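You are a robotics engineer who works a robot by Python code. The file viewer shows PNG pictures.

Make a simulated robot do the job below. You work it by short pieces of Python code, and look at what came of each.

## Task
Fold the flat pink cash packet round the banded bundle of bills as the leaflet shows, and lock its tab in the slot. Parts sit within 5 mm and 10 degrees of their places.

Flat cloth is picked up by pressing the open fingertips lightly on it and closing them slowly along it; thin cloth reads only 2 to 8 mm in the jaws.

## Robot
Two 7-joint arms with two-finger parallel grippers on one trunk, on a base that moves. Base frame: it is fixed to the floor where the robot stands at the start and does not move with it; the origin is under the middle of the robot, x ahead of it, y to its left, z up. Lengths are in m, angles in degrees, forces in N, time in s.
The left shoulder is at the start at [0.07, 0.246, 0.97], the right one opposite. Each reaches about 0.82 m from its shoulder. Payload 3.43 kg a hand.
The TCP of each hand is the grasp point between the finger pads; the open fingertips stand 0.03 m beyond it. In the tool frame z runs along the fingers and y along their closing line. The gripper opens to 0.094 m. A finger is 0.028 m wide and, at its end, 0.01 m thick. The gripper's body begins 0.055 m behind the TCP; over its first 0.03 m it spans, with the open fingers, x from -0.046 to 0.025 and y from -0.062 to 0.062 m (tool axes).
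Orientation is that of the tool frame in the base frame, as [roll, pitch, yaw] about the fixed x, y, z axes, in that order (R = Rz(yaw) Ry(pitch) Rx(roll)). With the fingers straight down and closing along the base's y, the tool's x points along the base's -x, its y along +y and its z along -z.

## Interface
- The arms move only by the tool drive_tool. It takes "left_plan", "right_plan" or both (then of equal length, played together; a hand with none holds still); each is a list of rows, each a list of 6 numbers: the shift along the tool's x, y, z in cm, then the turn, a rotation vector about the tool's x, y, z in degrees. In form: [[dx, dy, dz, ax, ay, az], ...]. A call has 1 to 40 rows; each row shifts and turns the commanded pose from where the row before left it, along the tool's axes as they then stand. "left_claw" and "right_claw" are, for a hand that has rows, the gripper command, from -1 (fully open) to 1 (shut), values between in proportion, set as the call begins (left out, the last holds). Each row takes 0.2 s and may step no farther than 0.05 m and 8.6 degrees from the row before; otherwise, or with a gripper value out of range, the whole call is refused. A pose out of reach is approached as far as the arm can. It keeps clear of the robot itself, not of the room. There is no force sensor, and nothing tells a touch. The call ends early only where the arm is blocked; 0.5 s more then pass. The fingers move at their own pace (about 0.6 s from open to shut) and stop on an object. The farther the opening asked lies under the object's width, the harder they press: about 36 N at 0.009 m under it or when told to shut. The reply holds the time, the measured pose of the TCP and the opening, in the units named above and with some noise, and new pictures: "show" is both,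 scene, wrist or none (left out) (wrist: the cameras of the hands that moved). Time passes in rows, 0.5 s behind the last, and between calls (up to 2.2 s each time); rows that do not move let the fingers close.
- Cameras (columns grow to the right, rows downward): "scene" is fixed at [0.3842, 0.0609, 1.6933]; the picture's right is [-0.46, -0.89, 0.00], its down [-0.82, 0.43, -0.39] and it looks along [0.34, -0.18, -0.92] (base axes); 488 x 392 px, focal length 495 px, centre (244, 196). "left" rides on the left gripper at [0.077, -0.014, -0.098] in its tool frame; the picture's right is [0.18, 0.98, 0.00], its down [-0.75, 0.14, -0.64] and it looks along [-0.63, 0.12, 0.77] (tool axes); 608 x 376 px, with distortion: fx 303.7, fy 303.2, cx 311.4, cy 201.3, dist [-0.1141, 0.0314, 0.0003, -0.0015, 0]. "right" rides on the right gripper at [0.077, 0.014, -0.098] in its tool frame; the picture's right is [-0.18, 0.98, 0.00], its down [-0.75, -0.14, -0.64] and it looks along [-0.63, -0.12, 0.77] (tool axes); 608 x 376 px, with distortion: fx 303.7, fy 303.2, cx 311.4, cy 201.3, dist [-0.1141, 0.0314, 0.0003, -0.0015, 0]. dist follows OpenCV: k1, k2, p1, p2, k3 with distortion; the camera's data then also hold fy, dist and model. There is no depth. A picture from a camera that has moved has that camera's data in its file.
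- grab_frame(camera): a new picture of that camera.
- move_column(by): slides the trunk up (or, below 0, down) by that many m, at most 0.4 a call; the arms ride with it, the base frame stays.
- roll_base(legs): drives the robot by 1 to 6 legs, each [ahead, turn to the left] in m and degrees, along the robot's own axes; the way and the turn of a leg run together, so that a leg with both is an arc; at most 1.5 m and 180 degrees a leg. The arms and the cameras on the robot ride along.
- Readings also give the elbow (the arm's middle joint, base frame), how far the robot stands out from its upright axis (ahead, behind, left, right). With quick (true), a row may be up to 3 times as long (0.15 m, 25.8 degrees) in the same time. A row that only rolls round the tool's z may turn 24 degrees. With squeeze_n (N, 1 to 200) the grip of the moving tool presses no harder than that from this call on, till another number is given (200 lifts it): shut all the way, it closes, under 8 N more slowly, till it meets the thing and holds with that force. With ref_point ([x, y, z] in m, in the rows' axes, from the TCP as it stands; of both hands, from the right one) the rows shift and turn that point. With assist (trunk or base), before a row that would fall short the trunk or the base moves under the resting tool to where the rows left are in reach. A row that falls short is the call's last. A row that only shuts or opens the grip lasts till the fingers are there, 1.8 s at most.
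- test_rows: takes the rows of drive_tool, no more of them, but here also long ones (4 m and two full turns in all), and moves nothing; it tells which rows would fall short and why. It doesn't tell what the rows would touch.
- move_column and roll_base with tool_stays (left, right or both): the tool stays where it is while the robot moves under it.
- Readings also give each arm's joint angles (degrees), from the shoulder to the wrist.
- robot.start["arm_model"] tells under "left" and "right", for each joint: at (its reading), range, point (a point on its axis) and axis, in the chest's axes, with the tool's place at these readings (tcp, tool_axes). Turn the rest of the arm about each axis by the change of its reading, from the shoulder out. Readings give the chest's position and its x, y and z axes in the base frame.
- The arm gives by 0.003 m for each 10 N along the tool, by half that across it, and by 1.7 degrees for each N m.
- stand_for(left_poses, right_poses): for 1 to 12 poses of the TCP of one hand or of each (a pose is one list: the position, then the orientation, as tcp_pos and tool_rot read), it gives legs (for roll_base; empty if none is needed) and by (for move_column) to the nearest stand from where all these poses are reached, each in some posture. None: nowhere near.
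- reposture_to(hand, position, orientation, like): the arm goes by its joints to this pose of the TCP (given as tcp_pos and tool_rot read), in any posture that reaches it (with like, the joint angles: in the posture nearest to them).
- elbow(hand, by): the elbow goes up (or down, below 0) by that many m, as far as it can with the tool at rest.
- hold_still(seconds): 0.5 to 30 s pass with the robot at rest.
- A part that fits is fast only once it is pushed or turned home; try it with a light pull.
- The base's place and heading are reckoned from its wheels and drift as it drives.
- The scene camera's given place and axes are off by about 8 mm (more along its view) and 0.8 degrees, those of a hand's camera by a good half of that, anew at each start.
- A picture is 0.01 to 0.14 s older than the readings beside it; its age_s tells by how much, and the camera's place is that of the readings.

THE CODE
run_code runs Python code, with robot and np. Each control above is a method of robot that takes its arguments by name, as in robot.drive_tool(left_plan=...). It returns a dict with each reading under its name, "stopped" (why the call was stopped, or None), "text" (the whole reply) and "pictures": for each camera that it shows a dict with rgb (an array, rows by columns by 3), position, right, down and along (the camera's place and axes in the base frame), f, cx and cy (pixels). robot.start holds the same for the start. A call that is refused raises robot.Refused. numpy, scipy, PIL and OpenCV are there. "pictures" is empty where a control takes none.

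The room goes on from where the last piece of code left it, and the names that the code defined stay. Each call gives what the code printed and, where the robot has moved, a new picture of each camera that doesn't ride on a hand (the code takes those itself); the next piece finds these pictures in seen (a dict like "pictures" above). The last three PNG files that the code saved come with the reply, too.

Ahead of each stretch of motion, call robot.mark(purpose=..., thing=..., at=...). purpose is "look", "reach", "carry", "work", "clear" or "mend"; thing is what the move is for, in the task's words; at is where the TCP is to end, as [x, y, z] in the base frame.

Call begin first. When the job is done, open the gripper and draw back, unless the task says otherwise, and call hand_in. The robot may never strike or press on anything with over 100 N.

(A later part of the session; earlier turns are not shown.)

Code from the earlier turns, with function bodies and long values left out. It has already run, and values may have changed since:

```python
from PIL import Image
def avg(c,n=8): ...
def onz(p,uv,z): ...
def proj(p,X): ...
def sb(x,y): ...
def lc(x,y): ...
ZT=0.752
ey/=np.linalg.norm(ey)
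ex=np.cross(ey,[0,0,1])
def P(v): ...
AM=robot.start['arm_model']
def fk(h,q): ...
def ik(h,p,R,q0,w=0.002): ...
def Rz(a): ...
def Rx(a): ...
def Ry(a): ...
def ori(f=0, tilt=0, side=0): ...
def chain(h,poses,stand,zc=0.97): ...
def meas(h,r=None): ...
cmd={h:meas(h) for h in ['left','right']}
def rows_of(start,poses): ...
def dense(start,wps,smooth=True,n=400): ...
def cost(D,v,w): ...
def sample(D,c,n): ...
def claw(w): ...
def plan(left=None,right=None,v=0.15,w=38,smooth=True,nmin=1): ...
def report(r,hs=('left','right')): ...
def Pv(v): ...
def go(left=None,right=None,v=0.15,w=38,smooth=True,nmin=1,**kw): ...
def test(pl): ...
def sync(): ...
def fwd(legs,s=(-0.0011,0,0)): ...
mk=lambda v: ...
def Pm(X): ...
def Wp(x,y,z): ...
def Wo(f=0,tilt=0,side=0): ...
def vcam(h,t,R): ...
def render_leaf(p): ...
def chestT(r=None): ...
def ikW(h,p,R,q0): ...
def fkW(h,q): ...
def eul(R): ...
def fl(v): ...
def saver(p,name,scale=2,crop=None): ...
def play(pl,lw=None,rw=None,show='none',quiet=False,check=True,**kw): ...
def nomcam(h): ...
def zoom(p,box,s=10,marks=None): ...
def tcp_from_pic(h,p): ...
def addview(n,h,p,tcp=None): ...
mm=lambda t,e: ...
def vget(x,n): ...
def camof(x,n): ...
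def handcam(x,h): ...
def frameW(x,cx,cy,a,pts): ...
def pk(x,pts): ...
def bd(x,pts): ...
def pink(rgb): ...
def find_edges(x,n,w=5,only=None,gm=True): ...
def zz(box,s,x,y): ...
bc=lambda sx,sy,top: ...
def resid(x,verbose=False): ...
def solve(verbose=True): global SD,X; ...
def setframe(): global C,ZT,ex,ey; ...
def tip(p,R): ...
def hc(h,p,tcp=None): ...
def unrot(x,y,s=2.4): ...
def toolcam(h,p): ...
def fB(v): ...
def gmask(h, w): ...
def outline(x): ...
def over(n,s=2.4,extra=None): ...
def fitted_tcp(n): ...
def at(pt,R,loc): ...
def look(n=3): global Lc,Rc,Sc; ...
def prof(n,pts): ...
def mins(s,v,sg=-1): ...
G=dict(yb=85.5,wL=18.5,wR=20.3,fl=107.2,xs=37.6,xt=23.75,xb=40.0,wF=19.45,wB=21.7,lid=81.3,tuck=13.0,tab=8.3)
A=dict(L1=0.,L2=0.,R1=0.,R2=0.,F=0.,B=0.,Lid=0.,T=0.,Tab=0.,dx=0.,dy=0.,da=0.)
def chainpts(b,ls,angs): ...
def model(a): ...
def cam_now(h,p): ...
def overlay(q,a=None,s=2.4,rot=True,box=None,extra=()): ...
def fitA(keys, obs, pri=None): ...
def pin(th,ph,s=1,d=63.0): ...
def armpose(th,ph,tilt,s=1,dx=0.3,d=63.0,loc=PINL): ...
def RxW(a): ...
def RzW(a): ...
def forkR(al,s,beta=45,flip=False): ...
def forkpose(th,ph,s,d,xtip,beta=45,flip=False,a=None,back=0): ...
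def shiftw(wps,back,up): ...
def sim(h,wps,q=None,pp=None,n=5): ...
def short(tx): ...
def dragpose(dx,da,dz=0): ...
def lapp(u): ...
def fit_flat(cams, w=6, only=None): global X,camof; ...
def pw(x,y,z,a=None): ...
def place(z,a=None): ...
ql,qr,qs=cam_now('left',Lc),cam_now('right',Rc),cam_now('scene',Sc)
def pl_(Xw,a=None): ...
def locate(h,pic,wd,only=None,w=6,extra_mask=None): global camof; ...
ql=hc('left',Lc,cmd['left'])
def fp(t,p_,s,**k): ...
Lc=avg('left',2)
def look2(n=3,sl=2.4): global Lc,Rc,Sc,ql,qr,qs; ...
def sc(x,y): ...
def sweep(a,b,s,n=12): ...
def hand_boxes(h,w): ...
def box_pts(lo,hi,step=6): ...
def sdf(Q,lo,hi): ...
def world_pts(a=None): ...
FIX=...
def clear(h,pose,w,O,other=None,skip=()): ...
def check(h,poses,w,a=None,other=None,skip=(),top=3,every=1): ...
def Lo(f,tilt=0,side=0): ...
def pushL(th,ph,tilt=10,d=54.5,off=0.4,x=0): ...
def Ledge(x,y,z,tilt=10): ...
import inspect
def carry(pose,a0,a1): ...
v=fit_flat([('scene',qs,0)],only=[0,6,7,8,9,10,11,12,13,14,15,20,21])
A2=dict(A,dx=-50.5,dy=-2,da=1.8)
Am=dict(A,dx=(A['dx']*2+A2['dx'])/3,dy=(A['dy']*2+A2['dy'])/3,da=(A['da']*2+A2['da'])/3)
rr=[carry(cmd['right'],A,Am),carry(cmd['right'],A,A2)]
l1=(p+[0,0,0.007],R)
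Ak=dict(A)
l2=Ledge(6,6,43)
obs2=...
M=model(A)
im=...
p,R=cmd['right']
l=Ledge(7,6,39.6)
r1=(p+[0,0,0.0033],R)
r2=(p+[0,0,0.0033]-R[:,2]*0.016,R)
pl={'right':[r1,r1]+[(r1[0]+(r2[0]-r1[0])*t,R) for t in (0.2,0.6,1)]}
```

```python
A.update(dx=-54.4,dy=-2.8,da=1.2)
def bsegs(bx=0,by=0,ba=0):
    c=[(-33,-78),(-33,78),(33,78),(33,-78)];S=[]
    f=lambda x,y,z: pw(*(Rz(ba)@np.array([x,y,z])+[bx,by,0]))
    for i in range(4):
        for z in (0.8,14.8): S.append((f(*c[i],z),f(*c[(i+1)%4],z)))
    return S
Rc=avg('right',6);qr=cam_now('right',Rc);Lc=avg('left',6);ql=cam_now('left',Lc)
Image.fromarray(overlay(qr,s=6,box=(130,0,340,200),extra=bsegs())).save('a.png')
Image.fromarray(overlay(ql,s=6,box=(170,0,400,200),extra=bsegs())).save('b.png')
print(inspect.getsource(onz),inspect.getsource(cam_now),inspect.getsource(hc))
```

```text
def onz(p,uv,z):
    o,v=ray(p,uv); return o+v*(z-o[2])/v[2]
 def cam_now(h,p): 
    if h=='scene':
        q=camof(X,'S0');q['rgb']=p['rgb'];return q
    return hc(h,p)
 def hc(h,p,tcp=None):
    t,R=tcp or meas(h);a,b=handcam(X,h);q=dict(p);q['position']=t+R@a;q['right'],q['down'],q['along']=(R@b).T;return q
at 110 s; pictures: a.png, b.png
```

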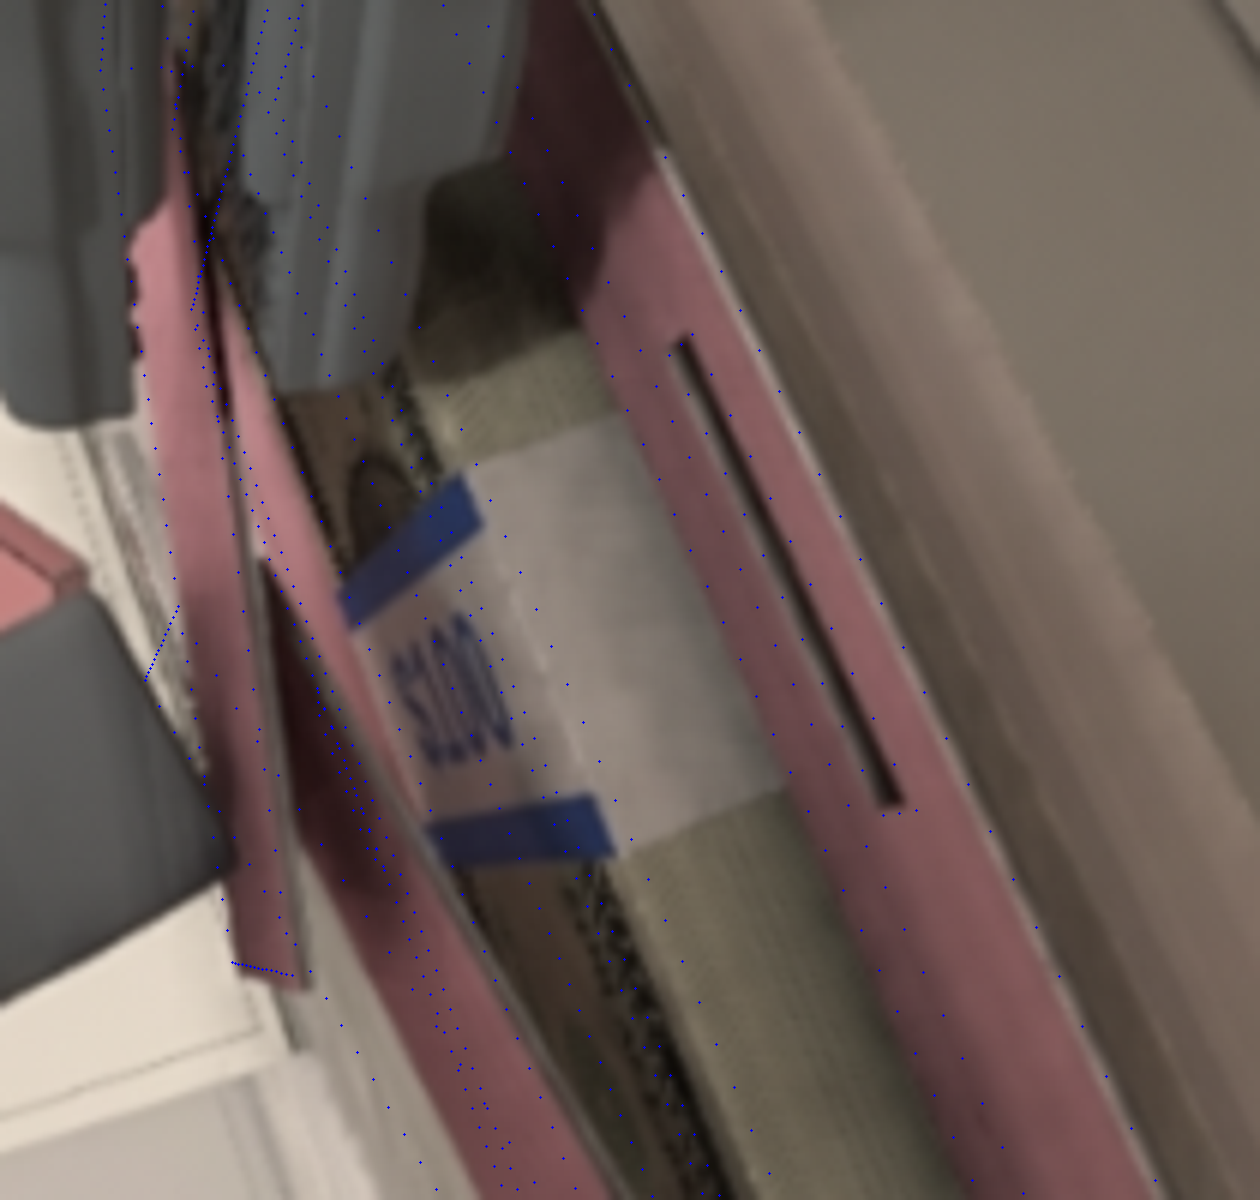

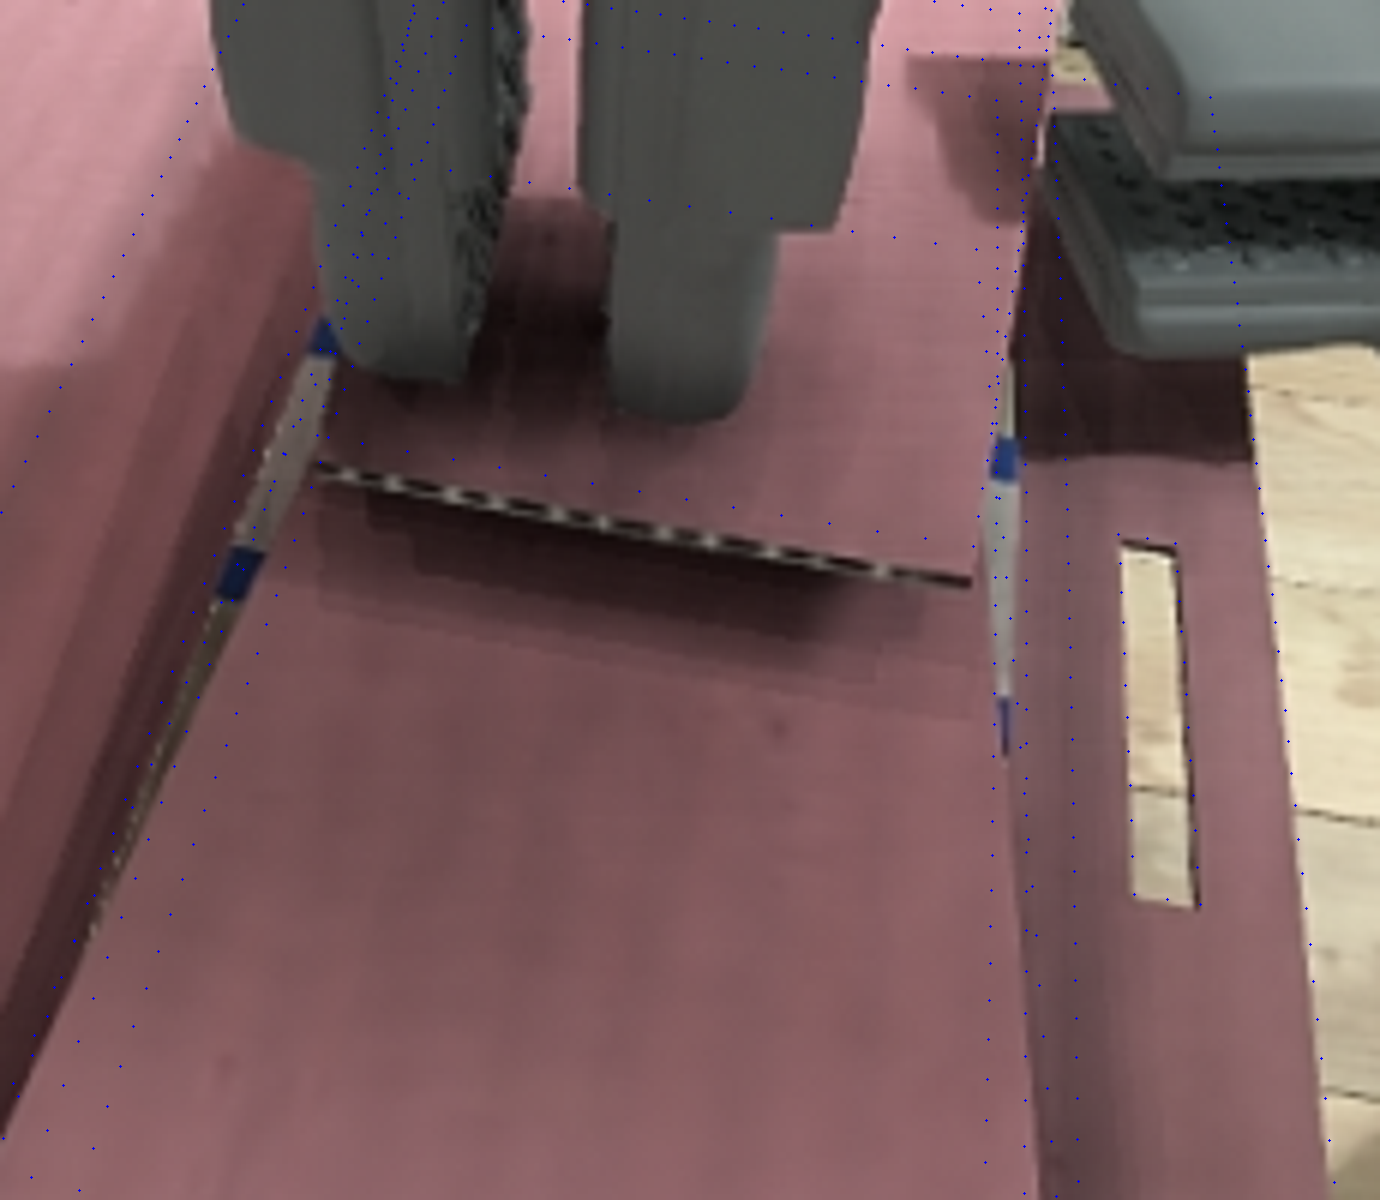

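```python
def uz(x,y,box,s): return (box[2]-x/s-.5,box[3]-y/s-.5)
bl=(170,0,400,200);br=(130,0,340,200)
for nm,q,b,pts,z in [('L band',ql,bl,[(1020,437),(1008,755),(318,318),(215,600)],15),('L slot',ql,bl,[(1121,541),(1178,549),(1133,900),(1199,909)],0.8),('R band',qr,br,[(463,472),(617,857)],15),('R band bottom',qr,br,[(625,412),(787,787)],0.8),('R slot',qr,br,[(667,345),(688,335),(878,808),(905,802)],0.8)]:
    print(nm,[pl_(onz(q,uz(*p,b,6),ZT+z/1000)).round(1)[:2] for p in pts])
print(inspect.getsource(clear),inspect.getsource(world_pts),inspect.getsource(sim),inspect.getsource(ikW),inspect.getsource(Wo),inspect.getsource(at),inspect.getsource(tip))
```

```text
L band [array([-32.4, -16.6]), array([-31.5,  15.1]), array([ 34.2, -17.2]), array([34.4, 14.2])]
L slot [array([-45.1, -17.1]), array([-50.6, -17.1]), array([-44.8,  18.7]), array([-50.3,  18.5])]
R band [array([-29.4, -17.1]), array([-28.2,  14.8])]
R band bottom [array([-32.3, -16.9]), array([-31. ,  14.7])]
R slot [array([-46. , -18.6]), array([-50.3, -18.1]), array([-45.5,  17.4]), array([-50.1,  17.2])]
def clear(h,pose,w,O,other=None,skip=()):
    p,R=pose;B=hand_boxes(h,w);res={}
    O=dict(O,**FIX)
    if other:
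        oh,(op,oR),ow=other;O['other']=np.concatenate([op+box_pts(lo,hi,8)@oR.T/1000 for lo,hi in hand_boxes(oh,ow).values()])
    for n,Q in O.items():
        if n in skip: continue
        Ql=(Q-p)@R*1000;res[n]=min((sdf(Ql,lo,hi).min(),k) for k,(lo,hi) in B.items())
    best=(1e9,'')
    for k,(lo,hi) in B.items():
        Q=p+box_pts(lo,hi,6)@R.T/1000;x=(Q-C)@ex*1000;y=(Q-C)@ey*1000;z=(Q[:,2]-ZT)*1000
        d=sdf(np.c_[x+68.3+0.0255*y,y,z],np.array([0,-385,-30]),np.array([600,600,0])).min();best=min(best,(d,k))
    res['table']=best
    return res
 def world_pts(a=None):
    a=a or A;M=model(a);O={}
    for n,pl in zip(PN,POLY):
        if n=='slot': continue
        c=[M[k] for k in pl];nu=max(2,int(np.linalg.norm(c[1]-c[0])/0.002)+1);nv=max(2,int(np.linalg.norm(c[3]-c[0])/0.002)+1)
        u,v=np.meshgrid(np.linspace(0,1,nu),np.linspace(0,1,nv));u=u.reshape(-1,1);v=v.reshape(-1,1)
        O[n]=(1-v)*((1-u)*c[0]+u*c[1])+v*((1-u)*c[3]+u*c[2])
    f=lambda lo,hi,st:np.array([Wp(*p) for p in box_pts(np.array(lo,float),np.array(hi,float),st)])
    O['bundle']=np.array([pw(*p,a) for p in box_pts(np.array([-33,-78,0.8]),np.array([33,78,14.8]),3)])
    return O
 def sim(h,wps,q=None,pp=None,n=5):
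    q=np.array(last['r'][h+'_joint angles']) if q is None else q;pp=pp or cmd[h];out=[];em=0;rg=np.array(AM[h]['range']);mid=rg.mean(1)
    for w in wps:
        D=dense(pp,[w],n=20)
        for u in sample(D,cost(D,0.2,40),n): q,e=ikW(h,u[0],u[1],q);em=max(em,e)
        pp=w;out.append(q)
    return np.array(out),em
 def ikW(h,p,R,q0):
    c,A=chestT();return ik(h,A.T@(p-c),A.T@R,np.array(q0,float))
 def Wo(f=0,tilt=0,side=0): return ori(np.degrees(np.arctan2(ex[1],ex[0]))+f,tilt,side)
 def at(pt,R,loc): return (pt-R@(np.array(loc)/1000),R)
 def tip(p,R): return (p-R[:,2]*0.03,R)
at 110 s; pictures: none, as the robot has not moved
```

```python
print(AM['right']['range'],AM['left']['range'])
A.update(ta=0.0,tx=-13.8,dz=0.0)
def Ry_(d):
    c,s=np.cos(np.radians(d)),np.sin(np.radians(d));return np.array([[c,0,s],[0,1,0],[-s,0,c]])
def loc2tab(v,a):
    v=np.array(v,float);pv=np.array([a.get('tx',0),0,0]);v=Ry_(-a.get('ta',0))@(v-pv)+pv
    return Rz(a['da'])@v+[a['dx'],a['dy'],a.get('dz',0)]
def pw(x,y,z,a=None): return Wp(*loc2tab((x,y,z),a or A))
def pl_(Xw,a=None):
    a=a or A;v=(P(Xw)-[0,0,ZT])*1000;v=Rz(-a['da'])@(v-[a['dx'],a['dy'],a.get('dz',0)]);pv=np.array([a.get('tx',0),0,0]);return Ry_(a.get('ta',0))@(v-pv)+pv
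def model(a):
    M={}
    for k,s,w in (('L',1,G['wL']),('R',-1,G['wR'])):
        o=chainpts(G['yb'],[w,G['fl']],[a[k+'1'],a[k+'2']])
        for i,hw in enumerate([G['xs'],G['xs'],G['xt']]):
            M[k+'%df'%i]=(-hw,s*o[i][0],o[i][1]);M[k+'%db'%i]=(hw,s*o[i][0],o[i][1])
    o=chainpts(G['xb'],[5,5.5,G['wF']-10.5],[a['F'],0,0])
    for i,hw in enumerate([84.4,18,18,84.4]): M['F%dl'%i]=(-o[i][0],hw,o[i][1]);M['F%dr'%i]=(-o[i][0],-hw,o[i][1])
    o=chainpts(G['xb'],[G['wB'],G['lid'],G['tuck'],G['tab']],[a['B'],a['Lid'],a['T'],a['Tab']])
    for nm,i,hw in [('B0',0,85.4),('B1',1,85.4),('B2',2,85.4),('B3',3,74),('T0',3,16),('T1',4,12)]: M[nm+'l']=(o[i][0],hw,o[i][1]);M[nm+'r']=(o[i][0],-hw,o[i][1])
    return {k:pw(*v,a) for k,v in M.items()}
TW=np.c_[ex,ey,[0,0,1]]
def PR(a=None):
    a=a or A;return TW@Rz(a['da'])@Ry_(-a.get('ta',0))
def Rfront(pitch=0,yaw=0,roll=0,a=None):
    # fingers along +x, camera (tool x) to the left, tool y up; pitch>0 points down
    B=np.array([[0,0,1.],[1,0,0],[0,1,0]])
    return PR(a)@Rz(yaw)@Ry_(pitch)@B@Rz(roll)
print((PR().T@cmd['right'][1]).round(2),(PR().T@Rfront(0,12,-10)).round(2))
def Rlow(x,z,w,pitch=8,y=-45,a=None,yaw=0): return at(pw(x,y,z,a),Rfront(pitch,yaw,a=a),(0,-w/2,30))
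def arcF(F,r=14): return (-40-r*np.cos(np.radians(F))-0.4*np.sin(np.radians(F)),0.4+r*np.sin(np.radians(F))-0.4*np.cos(np.radians(F)))
W0=36
p,R=cmd['right']
wpsF=[Rlow(-64,17,W0,4,-42,yaw=7),Rlow(-68,-1,W0,8),Rlow(-60,-8,W0,8),Rlow(-54.5,-3,W0,8)]+[Rlow(*arcF(F),W0) for F in (15,35,55,75,94)]
wpsP=[Rlow(*arcF(F,r),W0,pt) for F,r,pt in ((65,14,8),(35,14,6),(-10,13,3))]+[Rlow(-42,-8,W0,0),Rlow(-19.5,-8.2,W0,0)]
q,e=sim('right',wpsF+wpsP+[Rlow(-19.5,-8.2,W0,0,a=dict(A,ta=t)) for t in (10,17,22)]);print(q.round(),e)
print({k:(v.min(0),v.max(0)) for k,v in {k:np.array([(P(x)-[0,0,ZT])*1000 for x in v]).round() for k,v in FIX.items()}.items()})
print(hand_boxes('left',0))
```

```text
[[-66.0, 170.0], [-23.0, 147.0], [-147.0, 147.0], [2.0, 144.0], [-164.0, 164.0], [-164.0, 164.0], [-172.0, 172.0]] [[-66.0, 170.0], [-23.0, 147.0], [-147.0, 147.0], [2.0, 144.0], [-164.0, 164.0], [-164.0, 164.0], [-172.0, 172.0]]
[[-0.22  0.04  0.98]
 [ 0.96 -0.17  0.22]
 [ 0.17  0.98  0.  ]] [[-0.2  -0.04  0.98]
 [ 0.96  0.17  0.21]
 [-0.17  0.98  0.  ]]
[[ 124.  -11.   35.  125. -123. -113.  -75.]
 [ 121.  -12.   38.  122. -114. -113.  -77.]
 [ 120.  -13.   37.  120. -116. -112.  -78.]
 [ 121.  -12.   37.  120. -116. -110.  -79.]
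 [ 122.  -11.   38.  121. -116. -109.  -80.]
 [ 123.  -11.   38.  121. -117. -109.  -81.]
 [ 124.  -11.   38.  121. -117. -108.  -81.]
 [ 124.  -10.   38.  120. -118. -106.  -82.]
 [ 124.  -10.   38.  119. -118. -105.  -83.]
 [ 124.  -10.   38.  120. -117. -107.  -82.]
 [ 122.  -12.   37.  120. -116. -112.  -78.]
 [ 119.  -14.   35.  118. -115. -118.  -73.]
 [ 116.  -16.   33.  115. -115. -121.  -70.]
 [ 116.  -16.   31.  111. -119. -115.  -74.]
 [ 108.  -18.   28.  105. -114. -132.  -63.]
 [ 102.  -18.   26.  100. -111. -144.  -56.]
 [  98.  -16.   25.   96. -109. -154.  -50.]] 0.00017448530765732883
{'nuts': (array([-15., 205.,   0.]), array([ 45., 300.,  12.])), 'board': (array([ 88., 100.,   0.]), array([232., 320.,  16.])), 'posts': (array([135., 280.,   0.]), array([210., 305.,  40.])), 'rack': (array([-30., 345.,   0.]), array([290., 420., 130.])), 'bracket': (array([ 215., -110.,    0.]), array([260.,  -5.,  10.]))}
{'tip+': (array([-14.,   0.,   3.]), array([14. ,  9.7, 30. ])), 'fin+': (array([-14.5,   0. , -55. ]), array([14.5, 15. ,  3. ])), 'tip-': (array([-14. ,  -9.7,   3. ]), array([14.,  0., 30.])), 'fin-': (array([-14.5, -15. , -55. ]), array([14.5,  0. ,  3. ])), 'body': (array([ -25.,  -62., -110.]), array([ 25.,  62., -55.])), 'motor': (array([ -48.,  -22., -110.]), array([-25.,  22., -55.])), 'wrist': (array([ -45.,  -45., -235.]), array([  45.,   45., -110.])), 'cam': (array([  25.,  -34., -135.]), array([100.,   6., -85.]))}
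at 110 s; pictures: none, as the robot has not moved
```

```python
def Rleft(al,yaw=0,lean=0): return RzW(A['da']+yaw)@Wo(-90,al,lean)
print((PR().T@Rleft(48)).round(2),(PR().T@Rleft(48,10)).round(2),(PR().T@Rleft(0,0,10)).round(2))
def lidpt(Ph,d,a=None,B=None):
    B=Ph/2 if B is None else B;o=chainpts(G['xb'],[G['wB'],d],[B,Ph-B])[-1];return o[0],o[1]
Rl=Rleft(48);sn=-np.sign((PR().T@Rl)[0,1]);print('near side sign',sn)
def Lapex(x,y,z,al,yaw=0): return at(Wp(*(Rz(A['da'])@np.array([x,y,z])+[A['dx'],A['dy'],0])),Rleft(al,yaw),(-14,sn*9.7,30))
for yaw in (0,8,14):
    ps=[Ledge(7,10,60),Lapex(60,70,75,30,yaw),Lapex(100,100,45,48,yaw),Lapex(102,92,25,48,yaw),Lapex(102,73,24,48,yaw)]
    q,e=sim('left',ps);print(yaw,q.round(),e)
    check('left',ps[2:],0.0,dict(A,ta=20,F=48,R1=90,R2=90,L1=85,L2=95),top=4)
```

```text
[[ 0.    1.   -0.  ]
 [ 0.67 -0.   -0.74]
 [-0.74  0.   -0.67]] [[-0.12  0.98  0.13]
 [ 0.66  0.17 -0.73]
 [-0.74  0.   -0.67]] [[ 0.    0.98  0.17]
 [ 1.   -0.   -0.  ]
 [ 0.    0.17 -0.98]]
near side sign -1.0
0 [[112.  19.  67.  76. -34. -87. -12.]
 [102.  34.  76.  67. -27. -85. -36.]
 [ 88.  33.  85.  48. -15. -87. -56.]
 [ 86.  31.  85.  46. -15. -85. -58.]
 [ 86.  29.  85.  47. -16. -83. -58.]] 0.0003065502342874032
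0 [110. 109.  35.] [('lid', 'tip-', 14.6), ('tuck', 'tip+', 22.2), ('table', 'tip+', 24.2), ('nuts', 'cam', 25.2)]
1 [112. 101.  15.] [('table', 'tip+', 4.2), ('nuts', 'cam', 5.8), ('lid', 'tip-', 17.0), ('board', 'fin+', 19.4)]
2 [112.  82.  14.] [('table', 'tip+', 3.2), ('nuts', 'cam', 5.0), ('lid', 'tip-', 5.4), ('tuck', 'fin+', 15.1)]
8 [[112.  19.  67.  76. -34. -87. -12.]
 [104.  37.  73.  73. -32. -78. -29.]
 [ 90.  39.  84.  60. -21. -74. -52.]
 [ 87.  38.  83.  59. -21. -72. -54.]
 [ 88.  36.  83.  59. -22. -70. -53.]] 0.00021830605191245275
0 [108. 111.  35.] [('lid', 'tip-', 14.9), ('tuck', 'tip+', 24.1), ('table', 'tip+', 24.2), ('nuts', 'cam', 25.2)]
1 [110. 103.  15.] [('table', 'tip+', 4.2), ('nuts', 'cam', 5.2), ('lid', 'tip-', 16.8), ('board', 'tip+', 24.2)]
2 [110.  84.  14.] [('table', 'tip+', 3.2), ('nuts', 'cam', 4.2), ('lid', 'tip-', 4.7), ('tuck', 'fin+', 18.5)]
14 [[112.  19.  67.  76. -34. -87. -12.]
 [106.  39.  71.  77. -36. -73. -23.]
 [ 91.  43.  82.  67. -26. -65. -47.]
 [ 89.  42.  82.  66. -27. -63. -49.]
 [ 89.  40.  81.  66. -28. -61. -48.]] 0.00021188672689949372
0 [107. 111.  35.] [('lid', 'tip-', 14.9), ('table', 'tip+', 24.2), ('nuts', 'cam', 25.2), ('tuck', 'tip+', 25.8)]
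1 [109. 103.  15.] [('table', 'tip+', 4.2), ('nuts', 'cam', 5.2), ('lid', 'tip-', 16.6), ('board', 'tip+', 25.1)]
2 [109.  84.  14.] [('table', 'tip+', 3.2), ('lid', 'tip-', 4.1), ('nuts', 'cam', 4.3), ('tuck', 'fin+', 21.1)]
at 110 s; pictures: none, as the robot has not moved
```

```python
lp=Ledge(7,10,15.9)
A.update(R1=90,R2=91,L1=84,L2=98)
pl1=plan(left=[lp],right=wpsF[:4],v=0.06,w=25)
n=len(pl1['right']);print(n)
check('right',pl1['right'],W0/1000 if False else W0,top=2,every=1)
```

```text
8
0 [-41. -39.  34.] [('front', 'motor', 57.6), ('wallR', 'motor', 78.3)]
1 [-49. -40.  35.] [('front', 'motor', 67.7), ('wallR', 'motor', 87.9)]
2 [-59. -41.  35.] [('front', 'motor', 80.7), ('wallR', 'motor', 100.3)]
3 [-63. -42.  34.] [('front', 'motor', 88.2), ('wallR', 'motor', 107.4)]
4 [-65. -44.  23.] [('front', 'motor', 92.2), ('wallR', 'motor', 111.3)]
5 [-62. -45.  12.] [('front', 'body', 88.9), ('wallR', 'motor', 107.7)]
6 [-54. -45.  12.] [('front', 'body', 81.5), ('wallR', 'motor', 100.3)]
7 [-52. -45.  15.] [('front', 'body', 79.6), ('wallR', 'motor', 98.4)]
at 110 s; pictures: none, as the robot has not moved
```

```python
pl1=plan(left=[lp],right=wpsF[:4],v=0.05,w=25)
check('right',pl1['right'],W0/1000,top=2,every=1)
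cmd_keep=dict(cmd);cmd['right']=pl1['right'][-1];pl2=plan(right=wpsF[4:],v=0.025);cmd.update(cmd_keep)
print(len(pl1['right']),len(pl2['right']))
```

```text
0 [-40. -39.  34.] [('front', 'tip-', 4.2), ('bundle', 'tip-', 4.9)]
1 [-47. -40.  35.] [('front', 'tip-', 5.4), ('bundle', 'tip-', 11.9)]
2 [-56. -41.  36.] [('front', 'tip-', 6.4), ('flapR', 'tip-', 21.3)]
3 [-62. -42.  35.] [('front', 'tip-', 7.5), ('flapR', 'tip-', 28.2)]
4 [-65. -43.  28.] [('front', 'tip-', 7.3), ('bundle', 'tip-', 32.7)]
5 [-65. -45.  18.] [('front', 'tip-', 8.4), ('flapR', 'tip+', 32.4)]
6 [-60. -45.  11.] [('front', 'tip-', 8.2), ('flapR', 'tip+', 24.4)]
7 [-54. -45.  12.] [('front', 'tip-', 5.7), ('flapR', 'tip+', 19.6)]
8 [-52. -45.  15.] [('front', 'tip-', 2.8), ('flapR', 'tip+', 19.5)]
9 8
at 110 s; pictures: none, as the robot has not moved
```

```python
robot.mark(purpose='work',thing='front wall of the cash packet',at=list(map(float,wpsF[-1][0])))
pl={'right':list(pl1['right'])+list(pl2['right']),'left':list(pl1['left'])+[pl1['left'][-1]]*len(pl2['right'])}
play(pl,rw=W0/1000,squeeze_n=200)
A.update(F=94)
look2()
print(fit_flat([('scene',qs,0)],only=[6,7,8,9,10,11,12,13,14,15]))
```

```text
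t 113.4 stopped None
  right P [-122.5  -50.2   36.4] err mm [-2.4 -1.   0. ] deg [ 0.1 -0.3  0.1] w 0.0358 q [121.4, -6.7, 39.2, 120.1, -120.0, -108.2, -84.7]
  left P [-47.1  -1.   51.9] err mm [0.4 0.2 4.1] deg [ 0.1 -0.4  0.2] w 0.0097 q [109.2, 19.0, 65.5, 77.0, -38.5, -82.0, -13.7]
[('scene', 63)] [-52.95  -2.46   1.53] med 0.04
[-52.9492  -2.455    1.5259]
at 114 s; pictures: scene, a.png, b.png, c.png
```

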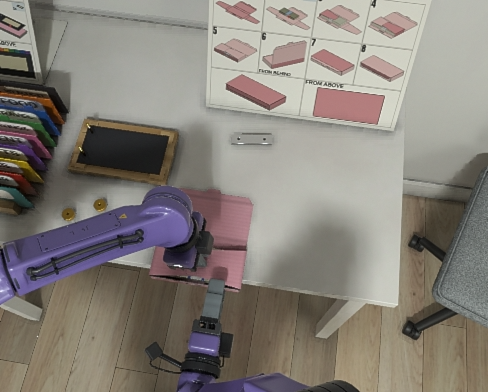

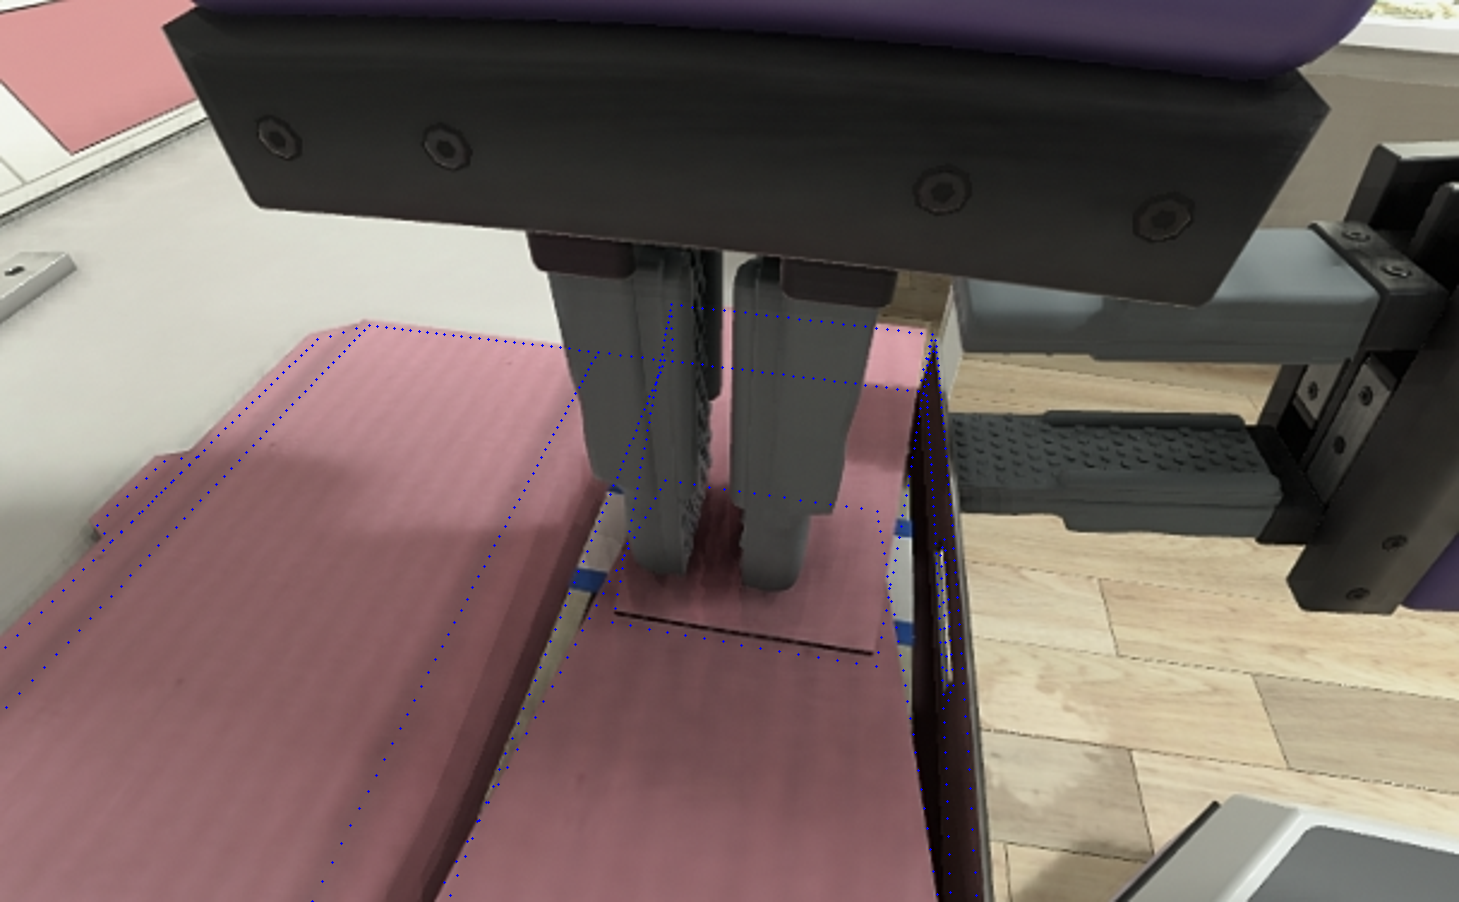

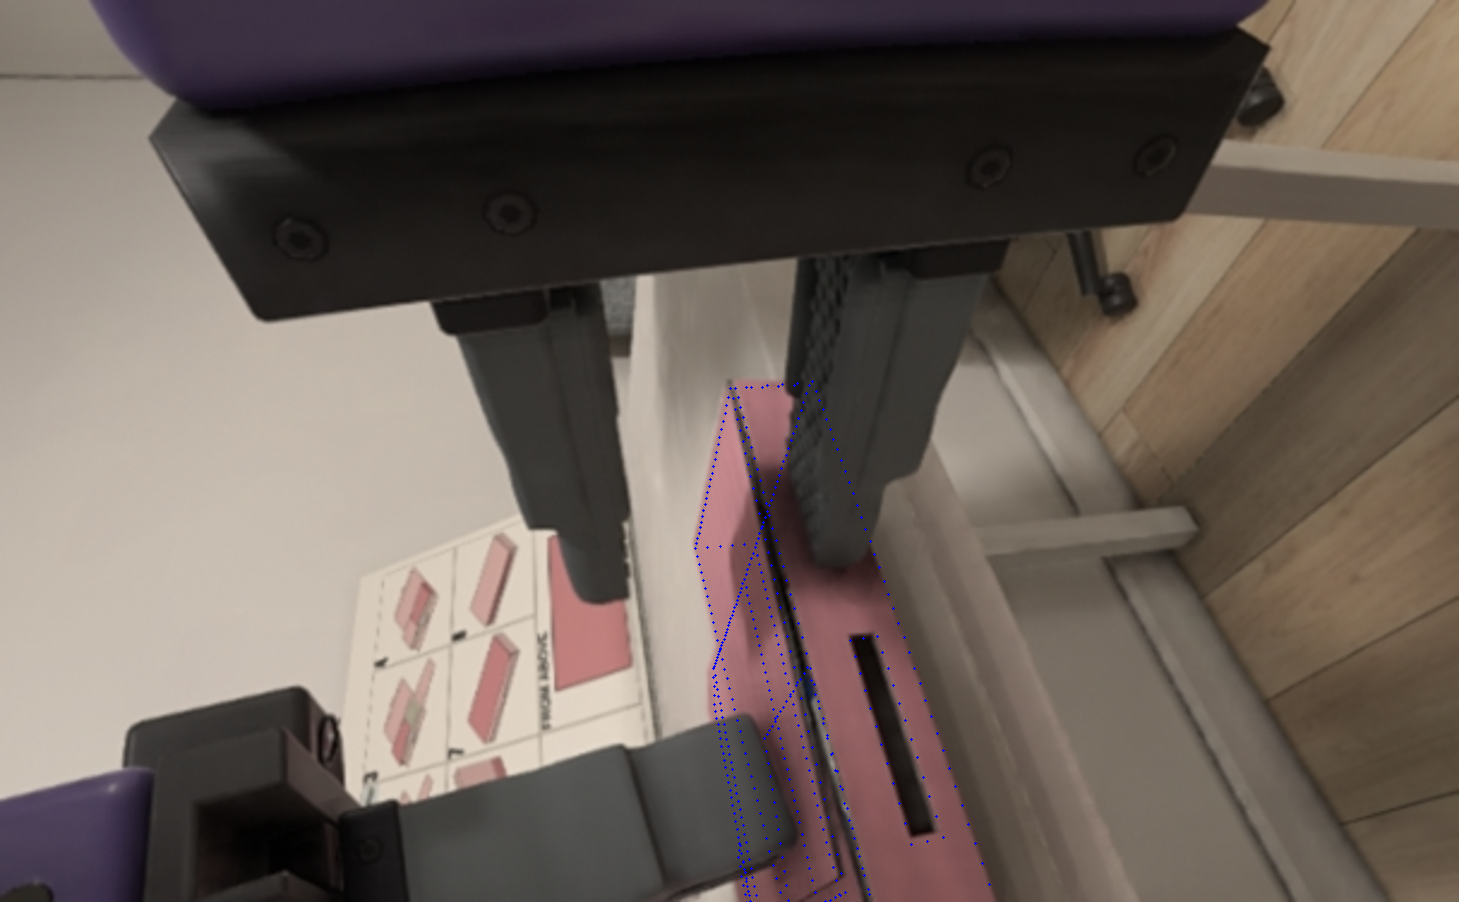

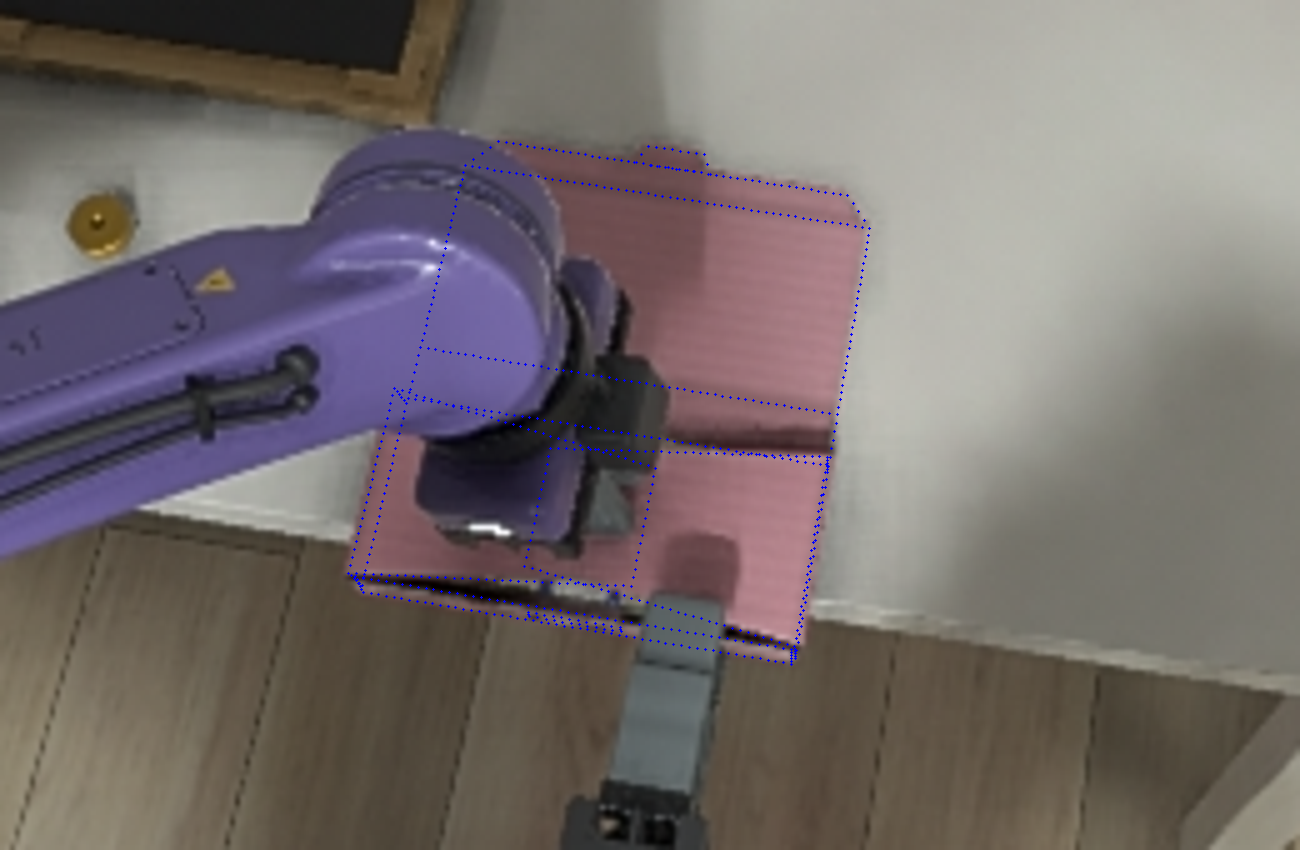

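```python
A.update(dx=-53.0,dy=-2.5,da=1.5)
def crop(q,box,s,name,ov=True,extra=()):
    Image.fromarray(overlay(q,s=s,box=box,extra=extra) if ov else np.ascontiguousarray(np.array(Image.fromarray(q['rgb']).crop(box).resize((int((box[2]-box[0])*s),int((box[3]-box[1])*s)),Image.BICUBIC))[::-1,::-1])).save(name)
crop(ql,(170,0,380,260),4,'a.png');crop(qr,(180,0,350,230),5,'b.png')
Image.fromarray(overlay(qs,s=12,rot=False,box=(140,235,255,300))).save('c.png')
```

```text
at 114 s; pictures: a.png, b.png, c.png
```

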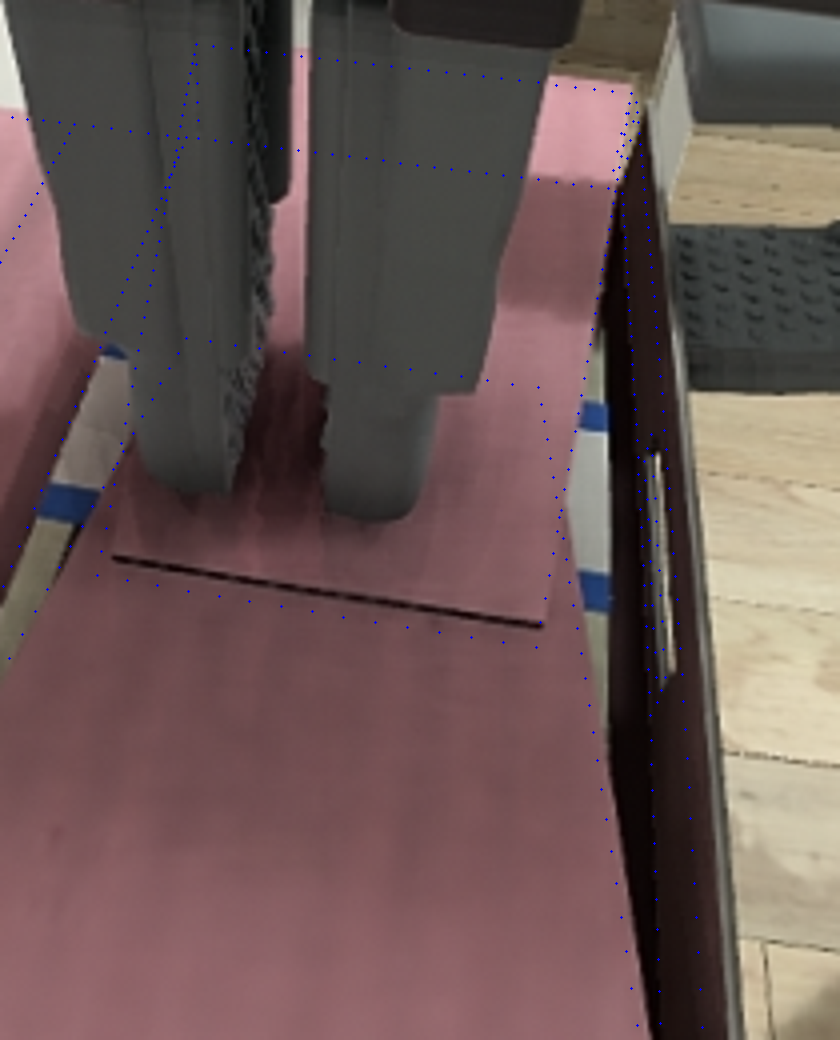

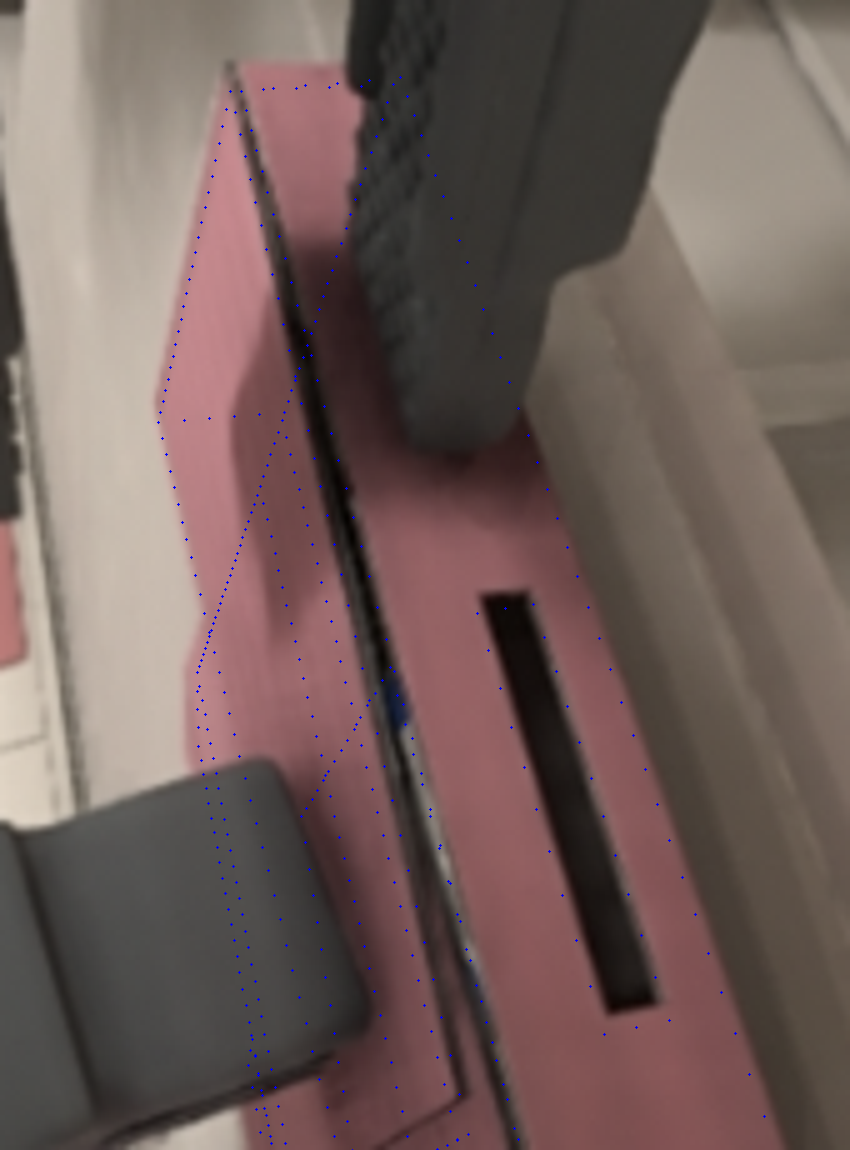

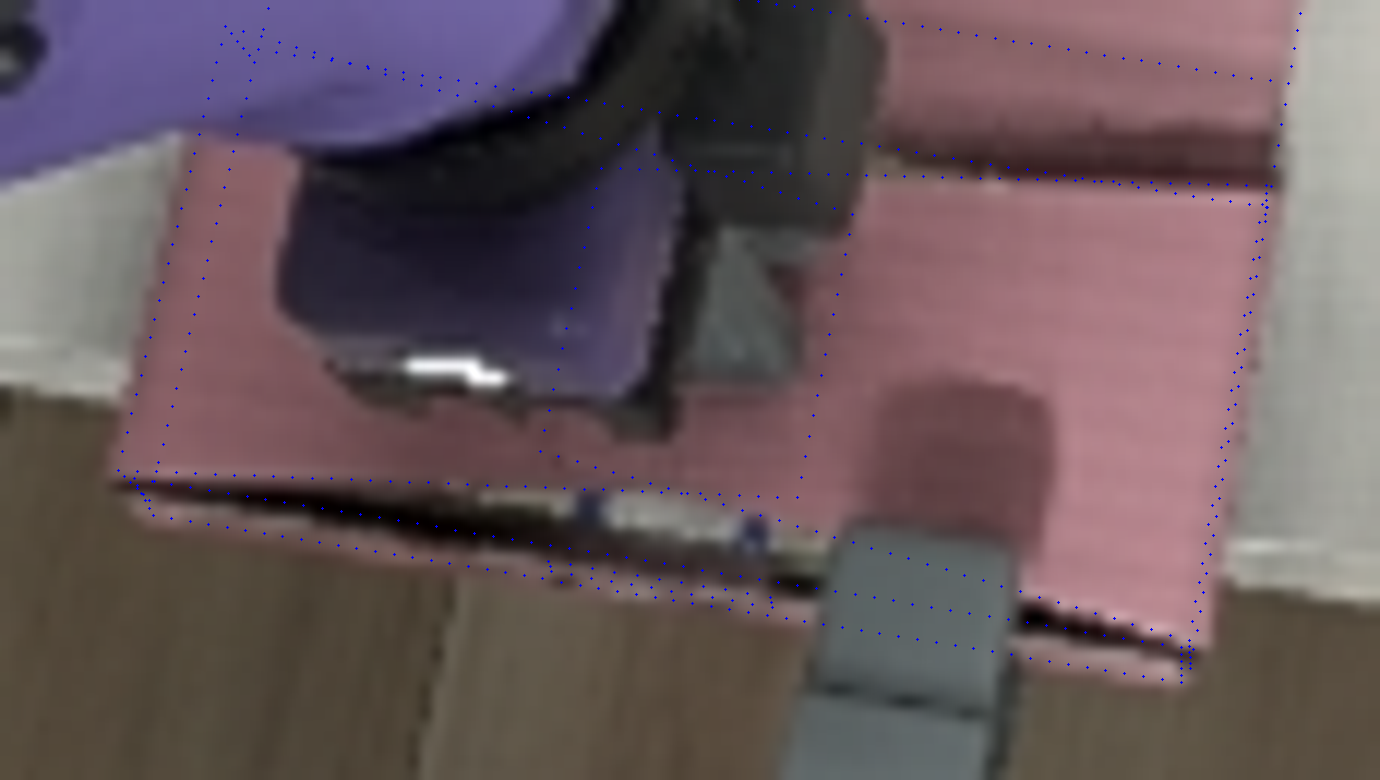

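```python
from scipy.ndimage import map_coordinates
def edge_off(q,p0,p1,nvec,rng=7,ts=np.linspace(0.05,0.95,40),a=None,ch=None,pr=False):
    # mean profile across an edge given in packet mm; offset along nvec in mm
    ss=np.arange(-rng,rng+.01,0.25);im=q['rgb'].astype(float)
    pts=np.array([[pw(*(np.array(p0)+(np.array(p1)-np.array(p0))*t+np.array(nvec)*s),a) for s in ss] for t in ts])
    uv=proj(q,pts.reshape(-1,3));pro=np.stack([map_coordinates(im[...,c],[uv[:,1],uv[:,0]],order=1).reshape(len(ts),-1).mean(0) for c in range(3)],1)
    out=[]
    for f in (pro[:,1],pro[:,0]-pro[:,1]):
        lo,hi=f[:6].mean(),f[-6:].mean();g=(f-lo)/(hi-lo);i=np.argmax(g>0.5);out.append(round(float(ss[i-1]+0.25*(0.5-g[i-1])/(g[i]-g[i-1])),2))
    if pr: print(pro[::4].round())
    return out
Sc=avg('scene',8);qs=cam_now('scene',Sc)
print('cam',pl_(qs['position']).round())
print('lid right',edge_off(qs,(65,-85.4,0.8),(135,-85.4,0.8),(0,-1,0)))
print('left wall top',edge_off(qs,(-8,85.9,18.9),(14,85.9,18.9),(0,1,0)),edge_off(qs,(-36,85.9,18.9),(-22,85.9,18.9),(0,1,0)))
print('right wall top',edge_off(qs,(-10,-85.9,20.7),(30,-85.9,20.7),(0,-1,0)),edge_off(qs,(-36,-85.9,20.7),(-24,-85.9,20.7),(0,-1,0)))
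print('tuck far',edge_off(qs,(156,-70,0.8),(156,-22,0.8),(1,0,0)))
```

```text
cam [-239. -130.  947.]
lid right [0.22, -0.21]
left wall top [4.04, 2.73] [4.97, 2.88]
right wall top [3.87, 2.22] [1.82, 2.54]
tuck far [1.04, 0.13]
at 114 s; pictures: none, as the robot has not moved
```

```python
A.update(L1=81,L2=101,R1=83.5,R2=98,F=84,tx=-15.2)
x,z=arcF(94)
push=Rlow(x+1.4,z,W0)
robot.mark(purpose='work',thing='front wall of the cash packet',at=list(map(float,push[0])))
print(pl_(push[0]),pl_(cmd['right'][0]))
go(right=[push],nmin=2)
crop(cam_now('left',avg('left',1)),(170,0,380,260),4,'d.png')
wpsP=[Rlow(*arcF(F,r),W0,pt) for F,r,pt in ((65,14,8),(35,14,6),(-10,13,3))]+[Rlow(-42,-8,W0,0),Rlow(-20.3,-8.2,W0,0)]
A.update(F=47)
pl=plan(right=wpsP,v=0.04,w=25)
check('right',pl['right'],W0/1000,top=3,other=('left',cmd['left'],0.01))
robot.mark(purpose='reach',thing='cash packet',at=list(map(float,wpsP[-1][0])))
play(pl)
look2()
```

```text
[-65.2254 -45.      36.3938] [-68.2674 -44.9138  36.3938]
t 114.2 stopped None
  right P [-120.7  -51.    35.8] err mm [-3.6 -1.8 -0.6] deg [-0.1 -0.1 -0.3] w 0.0358 q [121.5, -6.7, 39.1, 119.7, -120.2, -107.6, -85.1]
0 [-38. -45.  32.] [('front', 'tip-', -4.4), ('bundle', 'tip-', 7.8), ('flapR', 'tip-', 8.9)]
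1 [-44. -45.  31.] [('front', 'tip-', -2.0), ('bundle', 'tip-', 13.5), ('flapR', 'tip-', 14.3)]
2 [-50. -45.  27.] [('front', 'tip-', 2.9), ('bundle', 'tip-', 18.5), ('flapR', 'tip-', 20.8)]
3 [-51. -45.  20.] [('front', 'tip-', 8.3), ('bundle', 'tip-', 19.8), ('flapR', 'tip+', 24.1)]
4 [-51. -45.  14.] [('front', 'tip-', 11.7), ('bundle', 'tip-', 19.2), ('flapR', 'tip+', 19.8)]
5 [-44. -45.  10.] [('front', 'tip-', 9.5), ('flapR', 'tip+', 13.1), ('bundle', 'tip-', 14.4)]
6 [-37. -45.  10.] [('flapR', 'tip+', 8.4), ('front', 'tip-', 8.6), ('bundle', 'tip-', 9.6)]
7 [-29. -45.  10.] [('flapR', 'tip+', 7.9), ('front', 'tip-', 8.7), ('bundle', 'tip-', 9.0)]
8 [-23. -45.  10.] [('table', 'tip-', 7.8), ('flapR', 'tip+', 7.9), ('front', 'tip-', 8.7)]
9 [-20. -45.  10.] [('table', 'tip-', 5.0), ('flapR', 'tip+', 7.9), ('front', 'tip-', 8.7)]
t 116.5 stopped None
  right P [-104.3  -50.1    9.7] err mm [-2.2 -1.3 -0.1] deg [-0.  -0.  -0.2] w 0.0356 q [111.1, -8.6, 35.0, 111.5, -123.4, -119.1, -78.5]
at 116 s; pictures: scene, a.png, b.png, c.png
```

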